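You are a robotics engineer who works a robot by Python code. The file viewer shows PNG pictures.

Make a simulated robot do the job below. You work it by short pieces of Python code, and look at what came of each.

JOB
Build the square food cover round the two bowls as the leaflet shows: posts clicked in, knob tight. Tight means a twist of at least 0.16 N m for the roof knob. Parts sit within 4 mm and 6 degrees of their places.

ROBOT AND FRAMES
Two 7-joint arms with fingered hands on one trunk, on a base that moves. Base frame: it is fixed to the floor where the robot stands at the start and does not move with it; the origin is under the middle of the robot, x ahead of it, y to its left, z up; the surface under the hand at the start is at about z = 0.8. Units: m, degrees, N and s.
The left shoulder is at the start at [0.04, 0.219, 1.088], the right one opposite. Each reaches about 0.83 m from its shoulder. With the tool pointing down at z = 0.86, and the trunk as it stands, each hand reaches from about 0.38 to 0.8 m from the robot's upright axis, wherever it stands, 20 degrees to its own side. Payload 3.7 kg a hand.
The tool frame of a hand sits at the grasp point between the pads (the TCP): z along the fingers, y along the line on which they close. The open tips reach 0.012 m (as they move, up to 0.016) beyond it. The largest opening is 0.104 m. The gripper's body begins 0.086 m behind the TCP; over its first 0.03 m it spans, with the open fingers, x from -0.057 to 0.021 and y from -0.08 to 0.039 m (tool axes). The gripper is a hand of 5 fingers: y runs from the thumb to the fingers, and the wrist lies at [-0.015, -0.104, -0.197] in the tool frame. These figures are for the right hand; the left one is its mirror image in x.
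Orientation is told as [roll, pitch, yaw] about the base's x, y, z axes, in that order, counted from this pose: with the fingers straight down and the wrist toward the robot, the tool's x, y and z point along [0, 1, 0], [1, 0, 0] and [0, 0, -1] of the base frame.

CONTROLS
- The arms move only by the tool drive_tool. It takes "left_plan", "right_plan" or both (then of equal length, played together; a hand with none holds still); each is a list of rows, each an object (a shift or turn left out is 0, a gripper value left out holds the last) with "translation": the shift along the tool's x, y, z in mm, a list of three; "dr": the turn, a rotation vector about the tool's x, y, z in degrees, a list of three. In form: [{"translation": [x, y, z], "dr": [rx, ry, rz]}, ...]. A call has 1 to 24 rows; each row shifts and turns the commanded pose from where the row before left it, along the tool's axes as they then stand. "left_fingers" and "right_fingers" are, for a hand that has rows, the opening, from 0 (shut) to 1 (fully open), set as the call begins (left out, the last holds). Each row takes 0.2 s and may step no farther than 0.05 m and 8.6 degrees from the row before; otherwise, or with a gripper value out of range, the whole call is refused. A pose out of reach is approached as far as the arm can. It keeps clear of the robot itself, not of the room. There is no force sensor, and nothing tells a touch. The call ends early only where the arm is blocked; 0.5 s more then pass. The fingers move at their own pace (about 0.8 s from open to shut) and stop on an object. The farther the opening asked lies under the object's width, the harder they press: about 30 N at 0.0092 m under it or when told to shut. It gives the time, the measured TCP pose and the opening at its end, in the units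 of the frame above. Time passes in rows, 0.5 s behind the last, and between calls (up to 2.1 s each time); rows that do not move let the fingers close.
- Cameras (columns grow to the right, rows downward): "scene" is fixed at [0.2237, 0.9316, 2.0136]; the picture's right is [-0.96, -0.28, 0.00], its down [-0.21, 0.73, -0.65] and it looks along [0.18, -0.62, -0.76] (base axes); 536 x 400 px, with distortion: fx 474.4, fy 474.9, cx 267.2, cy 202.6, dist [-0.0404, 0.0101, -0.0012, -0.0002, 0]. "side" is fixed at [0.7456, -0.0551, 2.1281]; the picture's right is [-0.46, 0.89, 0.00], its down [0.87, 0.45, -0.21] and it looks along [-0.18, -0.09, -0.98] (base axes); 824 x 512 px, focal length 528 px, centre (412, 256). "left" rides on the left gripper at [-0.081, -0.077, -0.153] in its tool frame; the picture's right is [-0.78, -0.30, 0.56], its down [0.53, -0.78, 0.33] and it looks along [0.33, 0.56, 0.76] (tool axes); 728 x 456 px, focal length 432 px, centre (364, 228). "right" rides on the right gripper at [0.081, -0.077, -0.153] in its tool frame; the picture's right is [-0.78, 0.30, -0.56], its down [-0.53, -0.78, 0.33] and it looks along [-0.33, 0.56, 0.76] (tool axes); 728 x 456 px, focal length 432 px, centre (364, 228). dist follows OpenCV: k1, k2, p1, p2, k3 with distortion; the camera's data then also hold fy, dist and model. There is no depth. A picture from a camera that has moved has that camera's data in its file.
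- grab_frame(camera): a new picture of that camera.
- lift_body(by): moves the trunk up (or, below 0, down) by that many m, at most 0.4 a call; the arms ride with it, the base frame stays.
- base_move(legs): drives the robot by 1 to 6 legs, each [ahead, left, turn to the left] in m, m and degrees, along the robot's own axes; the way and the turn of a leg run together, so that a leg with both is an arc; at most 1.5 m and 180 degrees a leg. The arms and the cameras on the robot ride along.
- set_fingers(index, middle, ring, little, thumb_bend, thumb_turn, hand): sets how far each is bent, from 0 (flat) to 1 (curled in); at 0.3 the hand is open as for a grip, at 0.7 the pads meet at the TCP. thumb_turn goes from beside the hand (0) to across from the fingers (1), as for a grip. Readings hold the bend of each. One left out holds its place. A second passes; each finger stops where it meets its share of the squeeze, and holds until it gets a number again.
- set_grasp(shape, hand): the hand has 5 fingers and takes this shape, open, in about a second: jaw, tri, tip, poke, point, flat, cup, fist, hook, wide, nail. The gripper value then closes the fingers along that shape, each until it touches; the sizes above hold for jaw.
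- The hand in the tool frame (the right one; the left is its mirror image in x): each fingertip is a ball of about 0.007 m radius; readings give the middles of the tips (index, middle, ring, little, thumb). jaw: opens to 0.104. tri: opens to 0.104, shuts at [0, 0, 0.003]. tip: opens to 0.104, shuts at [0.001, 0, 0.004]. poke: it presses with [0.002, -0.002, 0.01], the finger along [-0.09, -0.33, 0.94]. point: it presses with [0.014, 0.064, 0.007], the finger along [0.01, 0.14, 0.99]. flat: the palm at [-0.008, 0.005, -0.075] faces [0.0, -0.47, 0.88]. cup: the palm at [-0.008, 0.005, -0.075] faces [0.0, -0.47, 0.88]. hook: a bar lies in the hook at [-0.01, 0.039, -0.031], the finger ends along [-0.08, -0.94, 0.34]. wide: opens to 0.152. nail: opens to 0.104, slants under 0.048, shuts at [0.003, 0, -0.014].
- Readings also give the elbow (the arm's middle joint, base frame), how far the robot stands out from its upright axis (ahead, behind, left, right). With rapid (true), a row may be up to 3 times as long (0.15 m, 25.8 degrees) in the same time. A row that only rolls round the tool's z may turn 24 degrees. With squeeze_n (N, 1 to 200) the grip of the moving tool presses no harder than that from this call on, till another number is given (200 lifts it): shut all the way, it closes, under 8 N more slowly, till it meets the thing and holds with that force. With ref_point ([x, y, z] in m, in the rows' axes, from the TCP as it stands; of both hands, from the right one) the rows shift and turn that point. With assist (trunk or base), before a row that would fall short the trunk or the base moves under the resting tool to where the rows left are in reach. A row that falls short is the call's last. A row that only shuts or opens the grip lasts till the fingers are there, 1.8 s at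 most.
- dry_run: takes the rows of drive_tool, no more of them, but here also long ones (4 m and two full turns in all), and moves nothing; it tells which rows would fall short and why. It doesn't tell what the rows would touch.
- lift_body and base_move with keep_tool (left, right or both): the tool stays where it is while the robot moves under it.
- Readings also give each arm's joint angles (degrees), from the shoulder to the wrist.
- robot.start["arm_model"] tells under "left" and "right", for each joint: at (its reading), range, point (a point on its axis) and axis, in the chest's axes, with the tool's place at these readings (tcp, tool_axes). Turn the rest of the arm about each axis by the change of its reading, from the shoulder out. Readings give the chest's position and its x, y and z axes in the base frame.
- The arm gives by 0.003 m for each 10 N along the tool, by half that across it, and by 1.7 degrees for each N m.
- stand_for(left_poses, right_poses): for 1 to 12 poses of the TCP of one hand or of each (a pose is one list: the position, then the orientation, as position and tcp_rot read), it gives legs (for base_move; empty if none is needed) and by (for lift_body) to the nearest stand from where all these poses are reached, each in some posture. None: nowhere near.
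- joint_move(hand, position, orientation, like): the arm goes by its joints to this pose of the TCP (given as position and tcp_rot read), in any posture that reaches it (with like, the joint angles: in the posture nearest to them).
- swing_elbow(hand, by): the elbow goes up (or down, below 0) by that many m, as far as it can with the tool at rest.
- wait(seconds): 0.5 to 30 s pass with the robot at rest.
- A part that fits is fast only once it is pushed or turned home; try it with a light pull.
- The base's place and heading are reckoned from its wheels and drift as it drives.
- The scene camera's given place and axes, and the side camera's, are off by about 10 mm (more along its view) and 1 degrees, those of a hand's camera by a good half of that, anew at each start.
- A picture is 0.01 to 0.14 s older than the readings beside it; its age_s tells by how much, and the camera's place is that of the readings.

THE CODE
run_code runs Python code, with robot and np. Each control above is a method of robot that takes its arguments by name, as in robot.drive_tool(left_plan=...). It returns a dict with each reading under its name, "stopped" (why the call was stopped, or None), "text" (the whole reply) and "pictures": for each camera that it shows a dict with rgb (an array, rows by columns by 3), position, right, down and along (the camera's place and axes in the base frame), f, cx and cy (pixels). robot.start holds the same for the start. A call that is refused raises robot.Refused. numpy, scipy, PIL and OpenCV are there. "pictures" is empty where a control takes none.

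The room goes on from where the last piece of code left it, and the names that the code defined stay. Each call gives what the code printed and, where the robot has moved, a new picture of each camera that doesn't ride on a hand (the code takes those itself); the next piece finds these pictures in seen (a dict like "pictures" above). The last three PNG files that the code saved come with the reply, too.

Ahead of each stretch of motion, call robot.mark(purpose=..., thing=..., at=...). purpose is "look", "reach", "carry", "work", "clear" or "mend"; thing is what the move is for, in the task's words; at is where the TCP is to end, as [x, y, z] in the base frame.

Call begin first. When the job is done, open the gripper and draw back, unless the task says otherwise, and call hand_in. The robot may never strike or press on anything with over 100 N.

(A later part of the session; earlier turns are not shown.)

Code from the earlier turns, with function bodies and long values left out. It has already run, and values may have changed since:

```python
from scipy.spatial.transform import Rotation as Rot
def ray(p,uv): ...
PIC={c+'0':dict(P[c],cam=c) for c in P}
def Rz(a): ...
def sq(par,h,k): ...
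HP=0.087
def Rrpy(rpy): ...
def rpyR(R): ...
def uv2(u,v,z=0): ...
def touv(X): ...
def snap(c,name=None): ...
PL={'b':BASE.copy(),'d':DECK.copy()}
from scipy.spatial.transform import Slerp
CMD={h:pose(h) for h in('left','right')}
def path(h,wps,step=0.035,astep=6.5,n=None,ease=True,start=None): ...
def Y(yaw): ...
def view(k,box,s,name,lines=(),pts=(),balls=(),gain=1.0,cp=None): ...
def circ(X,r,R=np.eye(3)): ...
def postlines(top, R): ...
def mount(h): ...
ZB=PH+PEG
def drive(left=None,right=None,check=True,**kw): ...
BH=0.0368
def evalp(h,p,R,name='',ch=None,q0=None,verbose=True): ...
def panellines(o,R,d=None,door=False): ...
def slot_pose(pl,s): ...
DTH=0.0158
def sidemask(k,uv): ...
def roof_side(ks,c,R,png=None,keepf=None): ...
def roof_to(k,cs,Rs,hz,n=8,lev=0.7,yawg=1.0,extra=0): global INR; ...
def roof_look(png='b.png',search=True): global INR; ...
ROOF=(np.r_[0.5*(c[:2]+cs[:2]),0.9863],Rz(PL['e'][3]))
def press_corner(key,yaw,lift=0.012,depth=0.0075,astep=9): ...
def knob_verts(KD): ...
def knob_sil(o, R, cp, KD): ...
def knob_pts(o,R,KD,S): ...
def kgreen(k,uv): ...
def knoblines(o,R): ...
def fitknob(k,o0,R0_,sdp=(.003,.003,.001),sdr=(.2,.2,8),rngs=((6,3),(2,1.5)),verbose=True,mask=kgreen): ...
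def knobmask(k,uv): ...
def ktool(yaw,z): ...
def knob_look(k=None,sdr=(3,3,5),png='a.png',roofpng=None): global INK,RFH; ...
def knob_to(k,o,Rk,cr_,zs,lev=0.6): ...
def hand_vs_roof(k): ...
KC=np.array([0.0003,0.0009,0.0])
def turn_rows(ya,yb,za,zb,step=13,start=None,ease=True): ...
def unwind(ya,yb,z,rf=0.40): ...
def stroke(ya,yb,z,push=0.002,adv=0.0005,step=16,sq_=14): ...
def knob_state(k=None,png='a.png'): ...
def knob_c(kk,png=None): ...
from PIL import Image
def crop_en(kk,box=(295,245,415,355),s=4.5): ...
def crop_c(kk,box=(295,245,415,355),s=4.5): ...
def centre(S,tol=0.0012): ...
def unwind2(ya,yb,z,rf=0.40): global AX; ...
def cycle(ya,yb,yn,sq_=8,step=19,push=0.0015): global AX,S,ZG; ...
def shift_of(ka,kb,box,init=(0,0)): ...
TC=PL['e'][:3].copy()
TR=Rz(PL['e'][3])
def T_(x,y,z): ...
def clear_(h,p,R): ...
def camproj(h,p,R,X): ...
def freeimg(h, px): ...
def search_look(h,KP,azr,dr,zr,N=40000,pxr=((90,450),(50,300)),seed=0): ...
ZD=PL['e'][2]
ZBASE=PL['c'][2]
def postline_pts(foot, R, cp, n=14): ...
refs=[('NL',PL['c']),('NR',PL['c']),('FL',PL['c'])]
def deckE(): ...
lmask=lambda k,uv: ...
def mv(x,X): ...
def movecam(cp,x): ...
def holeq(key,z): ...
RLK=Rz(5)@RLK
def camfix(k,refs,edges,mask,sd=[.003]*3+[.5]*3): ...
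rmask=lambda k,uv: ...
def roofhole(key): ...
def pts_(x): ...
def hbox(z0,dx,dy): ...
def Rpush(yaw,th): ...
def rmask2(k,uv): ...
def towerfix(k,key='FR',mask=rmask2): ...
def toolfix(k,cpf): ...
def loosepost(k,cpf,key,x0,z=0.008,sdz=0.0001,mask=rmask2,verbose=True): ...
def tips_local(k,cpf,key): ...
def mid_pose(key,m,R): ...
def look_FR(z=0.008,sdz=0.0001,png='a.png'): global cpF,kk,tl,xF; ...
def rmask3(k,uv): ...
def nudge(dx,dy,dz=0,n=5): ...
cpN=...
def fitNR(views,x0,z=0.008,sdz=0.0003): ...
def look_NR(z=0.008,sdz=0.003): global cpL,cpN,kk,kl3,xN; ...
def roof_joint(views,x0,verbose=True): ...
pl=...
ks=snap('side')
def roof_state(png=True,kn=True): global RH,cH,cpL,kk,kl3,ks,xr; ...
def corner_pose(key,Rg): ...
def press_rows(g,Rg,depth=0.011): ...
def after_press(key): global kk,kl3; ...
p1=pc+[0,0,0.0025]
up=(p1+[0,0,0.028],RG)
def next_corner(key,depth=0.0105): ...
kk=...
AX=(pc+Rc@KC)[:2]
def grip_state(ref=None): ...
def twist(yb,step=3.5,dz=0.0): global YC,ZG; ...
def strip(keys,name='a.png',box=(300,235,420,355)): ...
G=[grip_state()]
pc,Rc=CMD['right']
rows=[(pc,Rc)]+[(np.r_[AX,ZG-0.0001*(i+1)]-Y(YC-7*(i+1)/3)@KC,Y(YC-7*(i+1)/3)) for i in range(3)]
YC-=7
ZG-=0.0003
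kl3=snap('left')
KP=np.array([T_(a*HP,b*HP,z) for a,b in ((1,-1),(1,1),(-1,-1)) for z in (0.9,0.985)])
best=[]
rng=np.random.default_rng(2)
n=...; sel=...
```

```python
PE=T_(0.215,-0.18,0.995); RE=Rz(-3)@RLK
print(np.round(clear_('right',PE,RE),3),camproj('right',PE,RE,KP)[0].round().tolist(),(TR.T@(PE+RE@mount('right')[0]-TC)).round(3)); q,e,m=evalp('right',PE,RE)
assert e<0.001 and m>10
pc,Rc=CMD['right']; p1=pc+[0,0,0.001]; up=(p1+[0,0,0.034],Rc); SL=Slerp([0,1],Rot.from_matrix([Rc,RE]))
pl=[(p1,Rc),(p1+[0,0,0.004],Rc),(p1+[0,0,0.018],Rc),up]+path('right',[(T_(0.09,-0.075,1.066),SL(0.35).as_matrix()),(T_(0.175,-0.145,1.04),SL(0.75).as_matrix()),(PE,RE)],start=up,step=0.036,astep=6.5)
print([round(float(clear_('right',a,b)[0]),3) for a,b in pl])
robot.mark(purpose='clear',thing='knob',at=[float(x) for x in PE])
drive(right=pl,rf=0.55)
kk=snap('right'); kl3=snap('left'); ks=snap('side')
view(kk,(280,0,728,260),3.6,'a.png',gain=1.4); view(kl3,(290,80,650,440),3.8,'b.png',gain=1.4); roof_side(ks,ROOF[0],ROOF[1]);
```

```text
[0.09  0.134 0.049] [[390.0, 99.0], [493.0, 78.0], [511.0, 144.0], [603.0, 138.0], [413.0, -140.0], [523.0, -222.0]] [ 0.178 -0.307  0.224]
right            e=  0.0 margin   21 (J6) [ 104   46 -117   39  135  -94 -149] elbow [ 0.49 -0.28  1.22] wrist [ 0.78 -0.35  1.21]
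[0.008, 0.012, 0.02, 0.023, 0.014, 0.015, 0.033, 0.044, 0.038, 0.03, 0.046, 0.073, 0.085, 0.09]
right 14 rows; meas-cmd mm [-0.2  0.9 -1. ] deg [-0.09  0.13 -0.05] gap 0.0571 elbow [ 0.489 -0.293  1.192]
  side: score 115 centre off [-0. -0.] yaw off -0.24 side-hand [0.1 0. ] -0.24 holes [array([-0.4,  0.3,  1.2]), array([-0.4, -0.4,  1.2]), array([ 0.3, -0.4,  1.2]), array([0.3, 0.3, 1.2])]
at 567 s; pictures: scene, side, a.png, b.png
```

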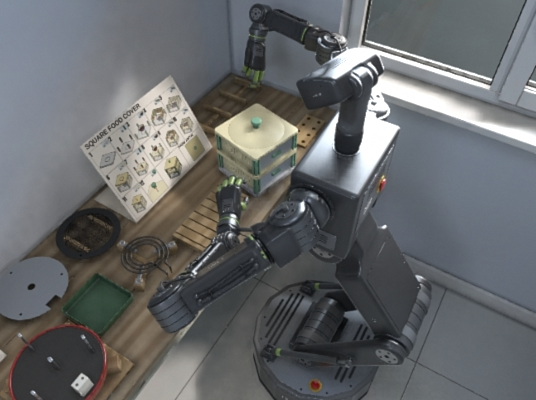

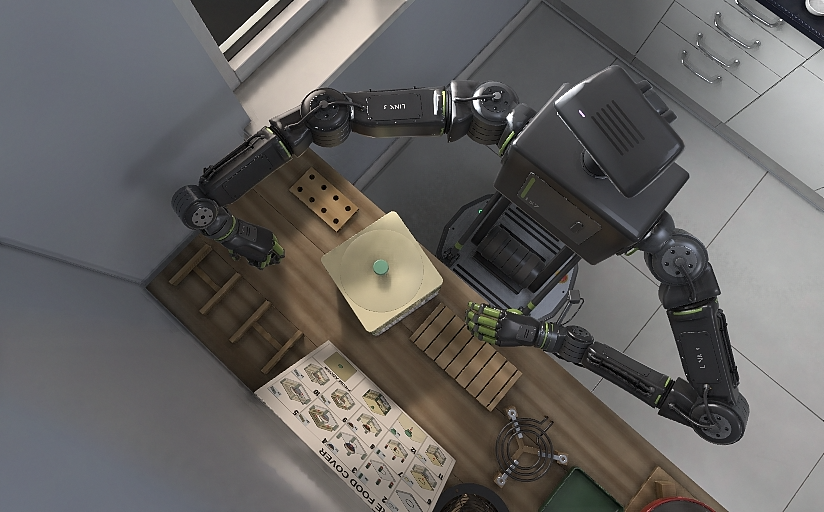

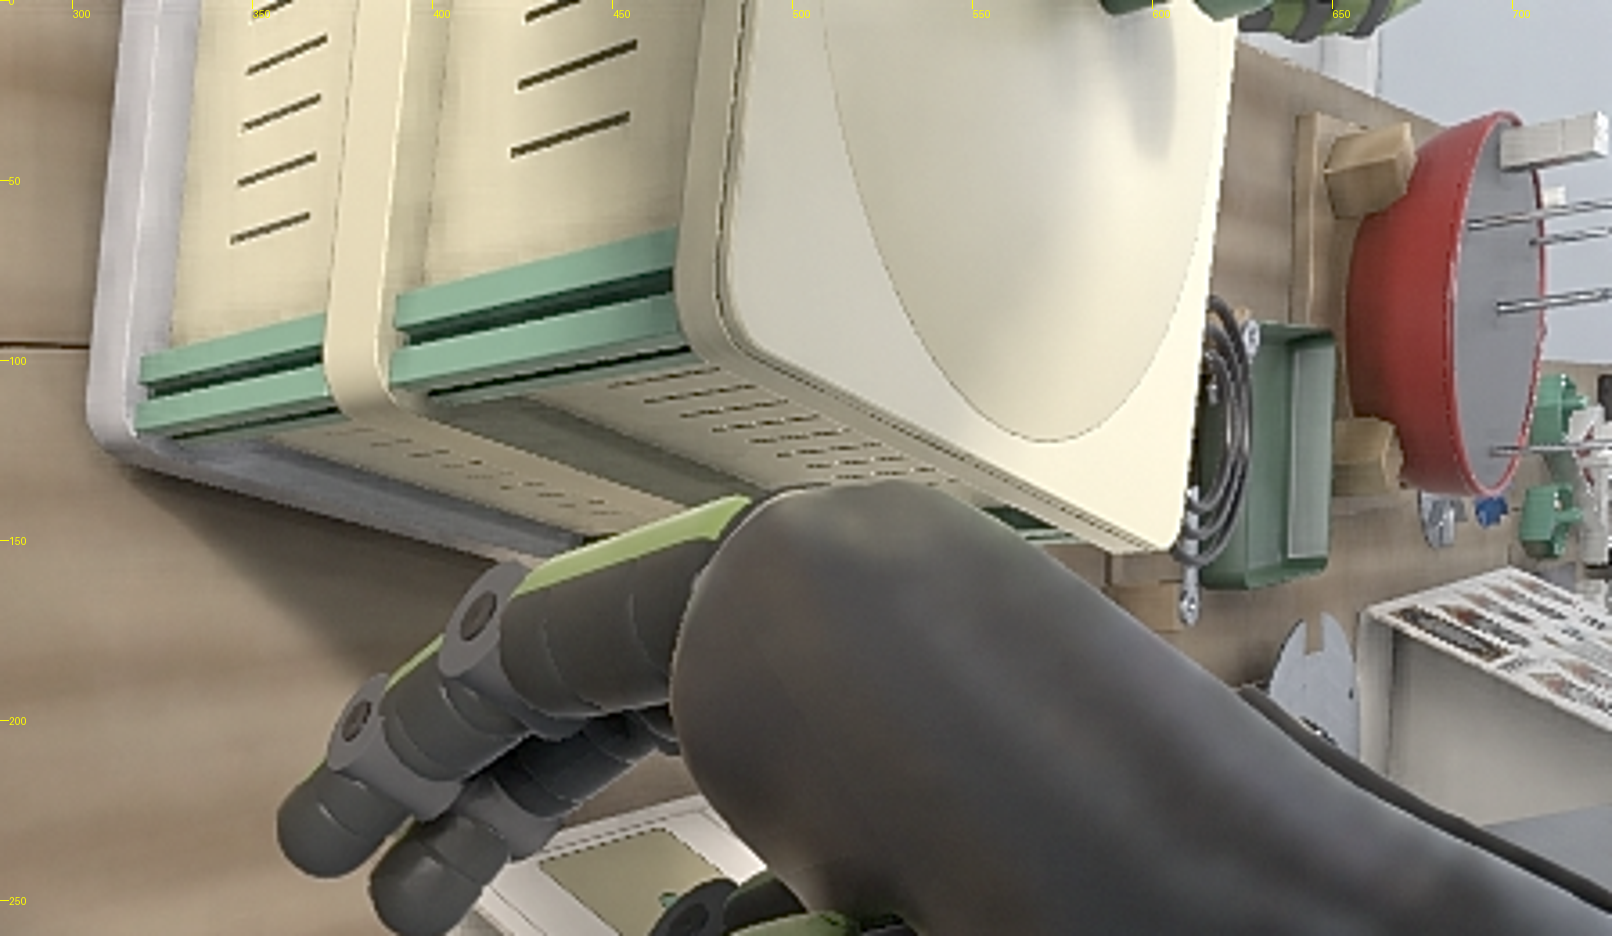

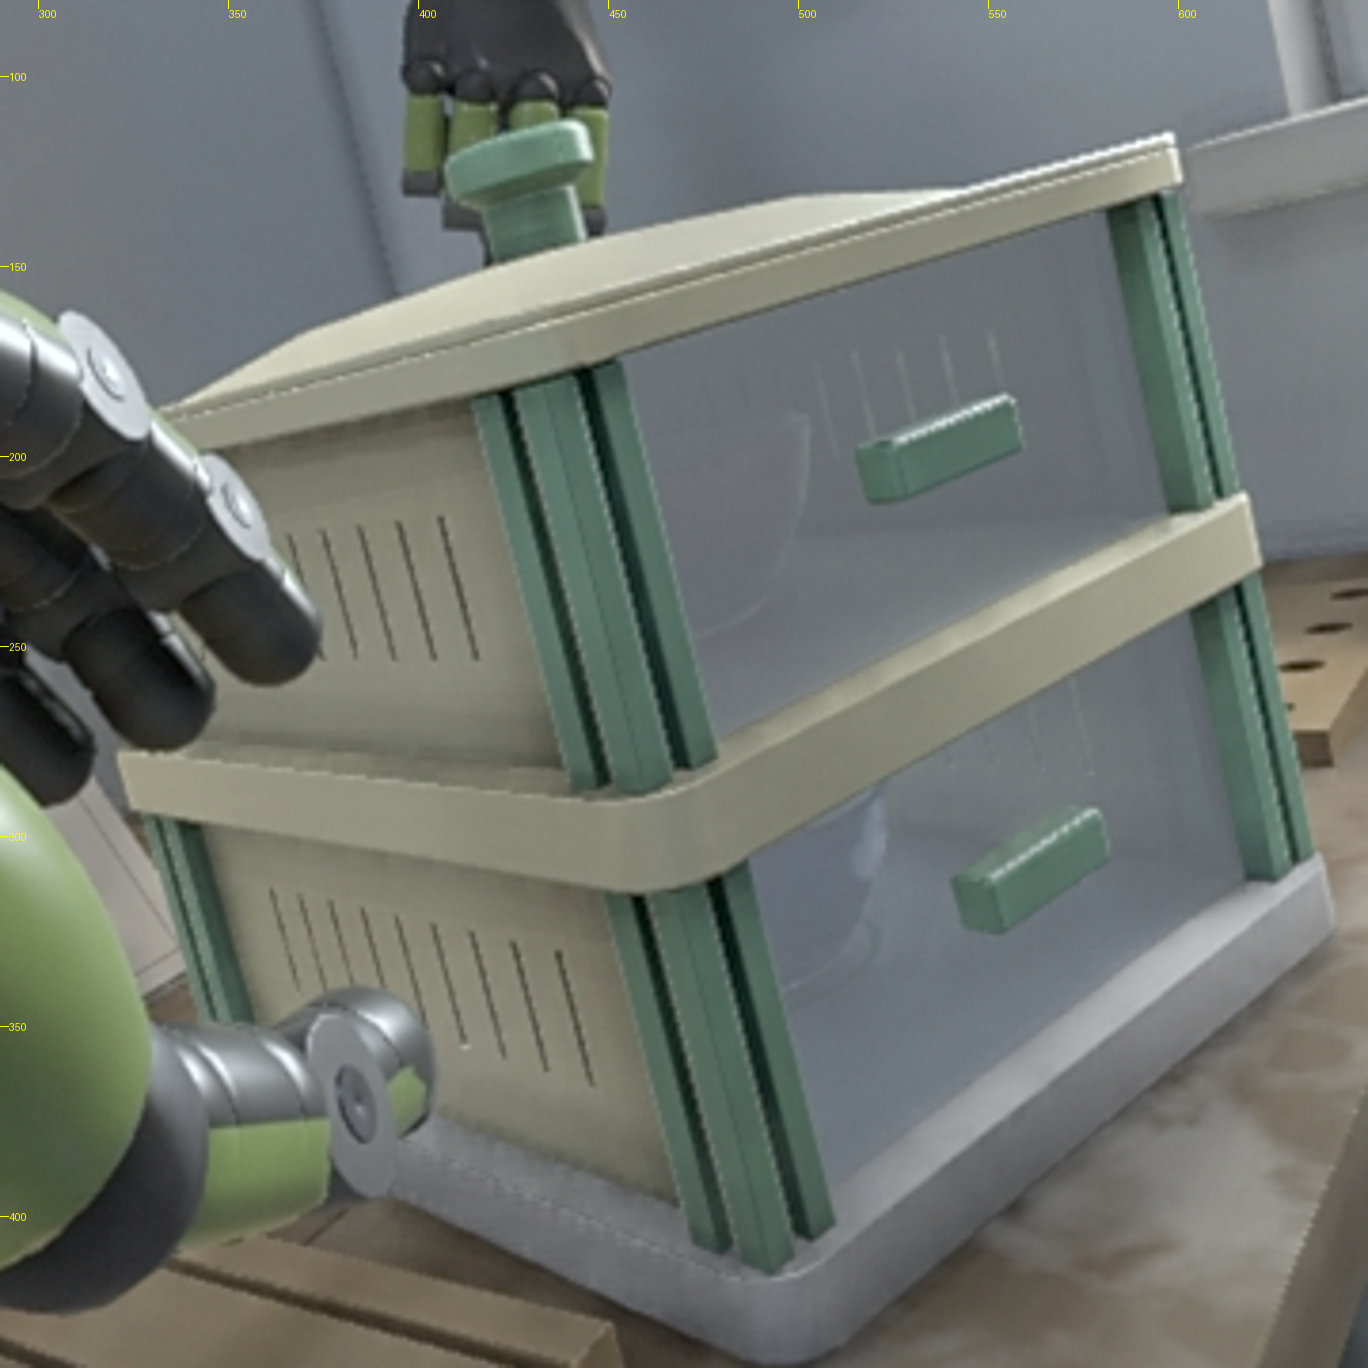

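```python
cpL=camfix(kl3,refs,[(-1,0,ZD,-0.088,0.088),(-1,0,ZD-DTH,-0.088,0.088),(0,1,ZD,-0.088,0.088),(0,1,ZD-DTH,-0.088,0.088)],lmask)
cpR=camfix(kk,[('FR',PL['c'])],[(0,-1,ZD,0,0.088),(0,-1,ZD-DTH,0,0.088),(1,0,ZD,-0.088,0.0),(1,0,ZD-DTH,-0.088,0.0),(0,-1,ZBASE,0,0.088),(1,0,ZBASE,-0.088,0)],rmask)
L=[(l,(255,0,0,110)) for key in ('FR','FL') for l in postlines(sq(PL['e'],HP,key)+[0,0,ZB],TR)[1:]]
for s in ('B','R'):
    for pl_ in (PL['e'],PL['c']): L+=[(l,(0,0,255,110)) for l in panellines(*slot_pose(pl_,s))]
view(kk,(300,0,600,170),5.4,'a.png',lines=L,gain=1.4,cp=cpR)
for nm,px,z in (('upper',(503.0,189.5),ZD+BH),('lower',(522.5,297),ZBASE+BH)):
    d=ray(cpL,np.array(px)); C=cpL['position']; v=TC[:2]-C[:2]; dn=d[:2]/np.linalg.norm(d[:2]); s_=v@dn
    print(nm,'silhouette distance from the axis mm',round(abs(dn[0]*v[1]-dn[1]*v[0])*1000,1),'height over its plate',round((C[2]+d[2]/np.linalg.norm(d[:2])*s_-z+BH)*1000,1))
im=np.array(view(kl3,(450,160,560,350),6,None))[:,:,:3].astype(float); lo,hi=np.percentile(im,[25,85]); Image.fromarray(np.clip((im-lo)/(hi-lo)*200+20,0,255).astype(np.uint8)).save('b.png')
```

```text
  fit: n 492 used 381 inl 301 medres px 0.23
cam fix [ 0.4  0.4 -1.2] [ 0.44 -0.01 -0.03] 271
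  fit: n 262 used 227 inl 195 medres px 0.25
cam fix [ 0.5  1.9 -3.2] [-0.98  0.33  0.09] 169
upper silhouette distance from the axis mm 50.0 height over its plate 40.7
lower silhouette distance from the axis mm 45.1 height over its plate 27.2
at 567 s; pictures: a.png, b.png
```

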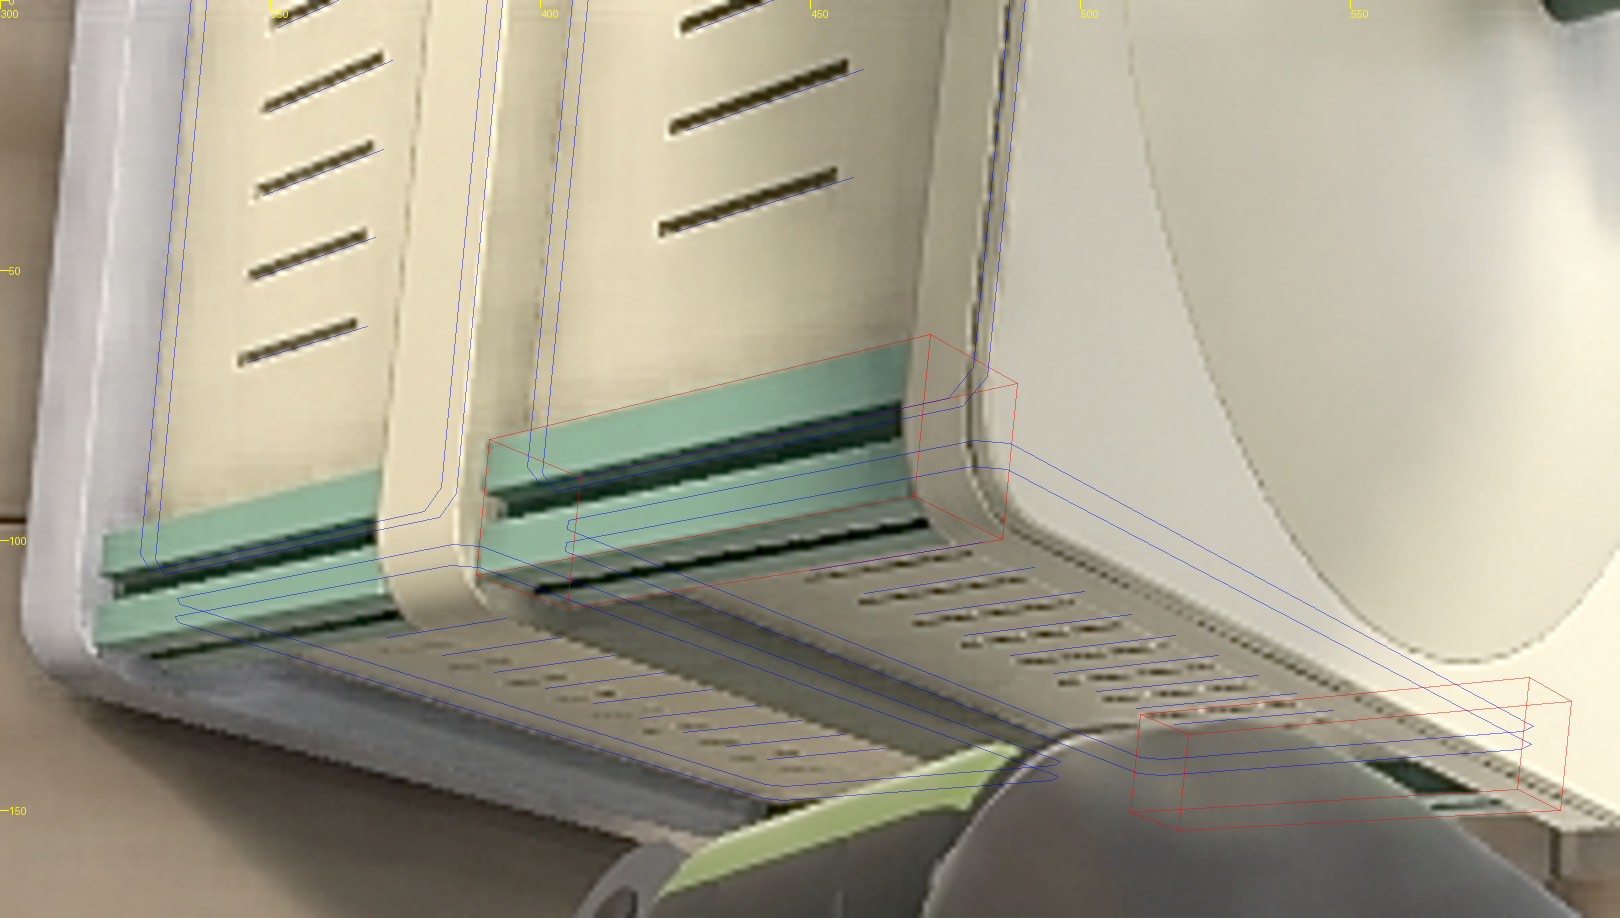

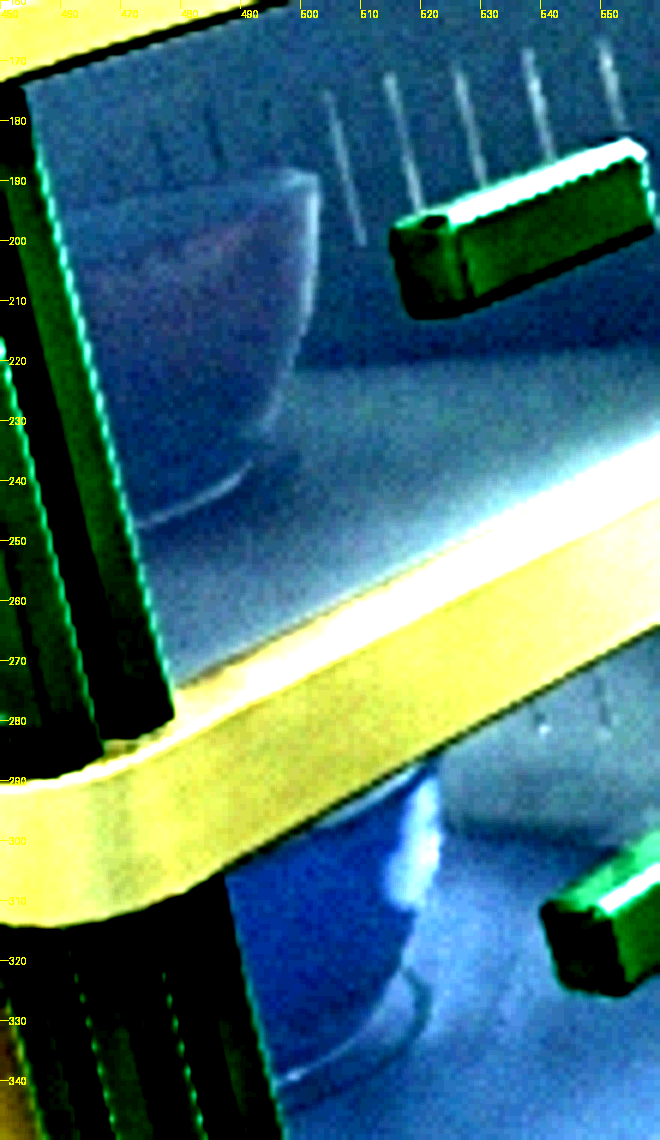

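```python
pc,Rc=CMD['left']; pe=pc+uv2(0.02,0.13,0.05); Re=Slerp([0,1],Rot.from_matrix([Rc,Y(-22)]))(0.35).as_matrix()
robot.mark(purpose='clear',thing='food cover',at=[float(x) for x in pe])
drive(left=path('left',[(pe,Re)],step=0.04,astep=6.5),lf=0.5)
kl4=snap('left'); ks=snap('side'); roof_side(ks,ROOF[0],ROOF[1])
view(kl4,(0,0,728,456),1.9,'a.png',gain=1.3)
kb=[x for x in PIC if x.startswith('right') and x[5:].isdigit() and 357<=int(x[5:])<=360][0]
cpN=camfix(kb,[('NR',PL['c']),('NL',PL['c']),('NL',PL['e'])],[(0,-1,ZD-DTH,-0.088,0.0),(-1,0,ZD,-0.07,0.088),(-1,0,ZD-DTH,-0.07,0.088),(0,-1,ZBASE,-0.088,0.05),(-1,0,ZBASE,-0.088,0.088)],rmask3,sd=[.003]*3+[.4]*3)
view(kb,(520,30,700,230),5,'b.png',gain=1.8,cp=cpN,lines=[(circ(np.r_[TC[:2],ZD+0.0397],0.0483),(0,255,255,200))]);
```

```text
DRY left hand would fall short: row 4 (row 4: joint 4 at its end (1 is at the shoulder); short by 0.009 m and 2.0 degrees; the last pose is in reach with the trunk moved by 0.05 m; with assist the robot looks for a place from which the rows are in reach)
left fingertips at the last pose, as now bent (base frame): [[0.625, 0.123, 0.997], [0.638, 0.132, 0.992], [0.652, 0.143, 0.99], [0.664, 0.157, 0.996], [0.597, 0.159, 0.969]]
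Traceback (most recent call last):
  File "code403", line 3, in <module>
    drive(left=path('left',[(pe,Re)],step=0.04,astep=6.5),lf=0.5)
    ~~~~~^^^^^^^^^^^^^^^^^^^^^^^^^^^^^^^^^^^^^^^^^^^^^^^^^^^^^^^^
  File "code50", line 7, in drive
    if 'every row is in reach' not in d['text']: print('DRY',d['text']); raise RuntimeError('not in reach')
                                                                         ^^^^^^^^^^^^^^^^^^^^^^^^^^^^^^^^^^
RuntimeError: not in reach
at 567 s; pictures: scene, side
```

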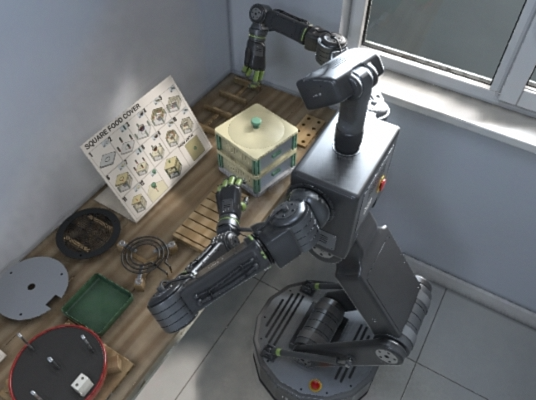

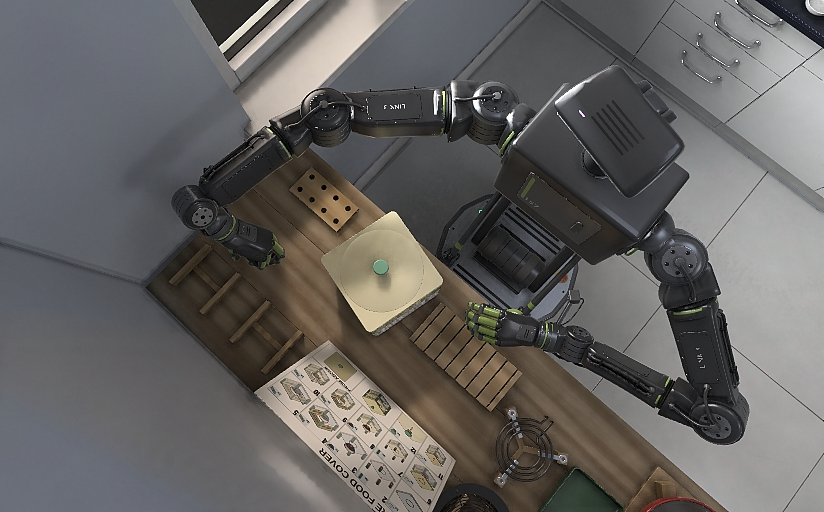

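```python
pe=pc+uv2(0.06,0.14,0.04); Re=Slerp([0,1],Rot.from_matrix([Rc,Y(-22)]))(0.25).as_matrix()
pl=path('left',[(pe,Re)],step=0.04,astep=6.5); print([round(float(clear_('left',a,b)[0]),3) for a,b in pl],[round(float(clear_('left',a,b)[1]),3) for a,b in pl])
robot.mark(purpose='clear',thing='food cover',at=[float(x) for x in pe])
drive(left=pl,lf=0.45)
kl4=snap('left'); ks=snap('side'); roof_side(ks,ROOF[0],ROOF[1])
view(kl4,(0,0,728,456),1.9,'a.png',gain=1.3)
kb=[x for x in PIC if x.startswith('right') and x[5:].isdigit() and 357<=int(x[5:])<=360]; print(kb); kb=kb[-1]
cpN=camfix(kb,[('NR',PL['c']),('NL',PL['c']),('NL',PL['e'])],[(0,-1,ZD-DTH,-0.088,0.0),(-1,0,ZD,-0.07,0.088),(-1,0,ZD-DTH,-0.07,0.088),(0,-1,ZBASE,-0.088,0.05),(-1,0,ZBASE,-0.088,0.088)],rmask3,sd=[.003]*3+[.4]*3)
view(kb,(520,30,700,230),5,'b.png',gain=1.8,cp=cpN,lines=[(circ(np.r_[TC[:2],ZD+0.0397],0.0483),(0,255,255,200))]);
```

```text
[0.077, 0.117, 0.157, 0.19, 0.204] [0.063, 0.075, 0.088, 0.097, 0.102]
left 5 rows; meas-cmd mm [0.9 2.1 0.9] deg [0.09 0.19 0.11] gap 0.0681 elbow [0.305 0.688 1.16 ]
  side: score 116 centre off [-0.  -0.1] yaw off -0.24 side-hand [ 0.1 -0. ] -0.24 holes [array([-0.4,  0.3,  1.2]), array([-0.4, -0.4,  1.2]), array([ 0.3, -0.4,  1.2]), array([0.3, 0.3, 1.2])]
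['right357', 'right358', 'right359']
  fit: n 436 used 298 inl 211 medres px 0.24
cam fix [-1.2 -0.1  1.9] [-0.59 -0.52  0.18] 204
at 569 s; pictures: scene, side, a.png, b.png
```

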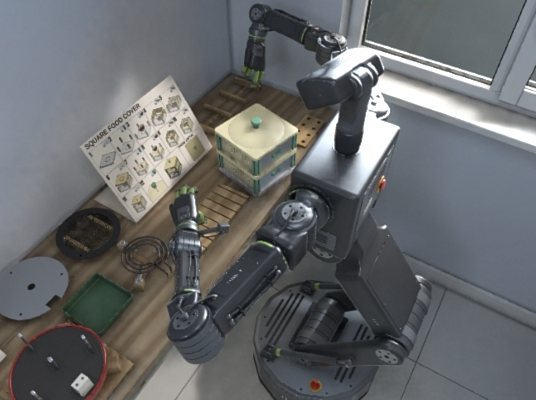

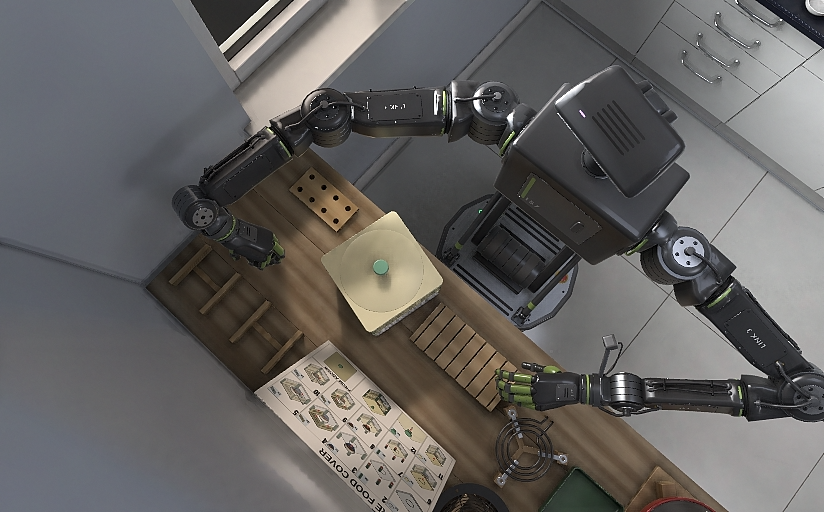

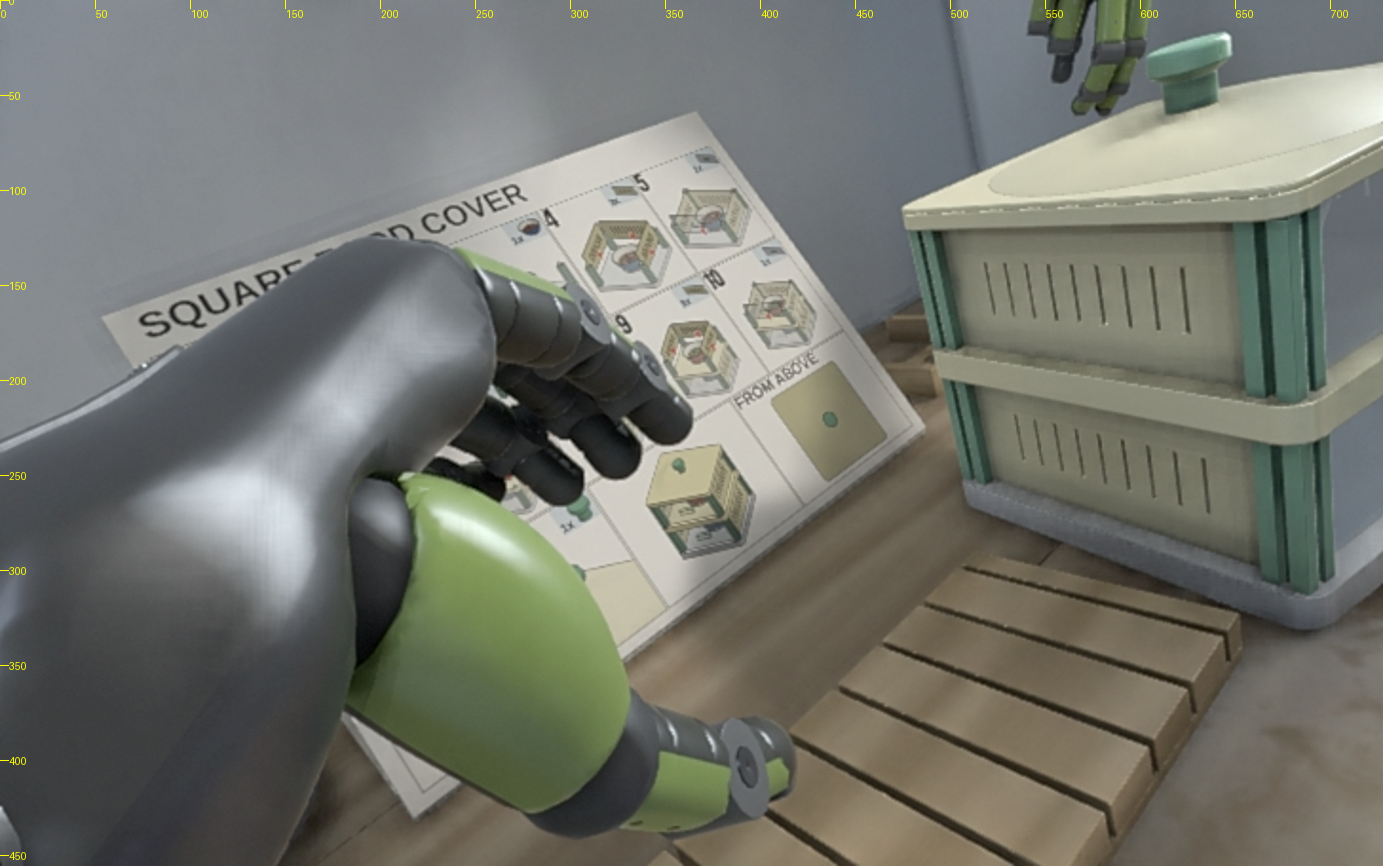

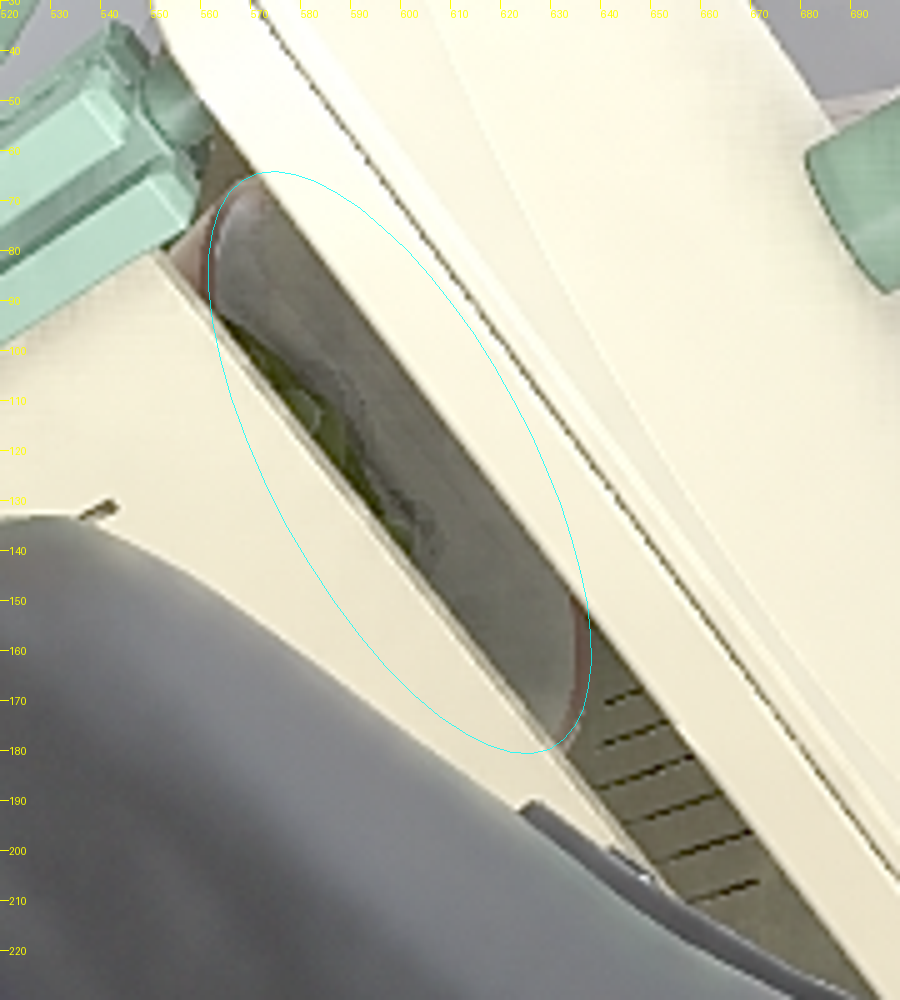

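Request:
hand_in()

```text
Handed in.
```

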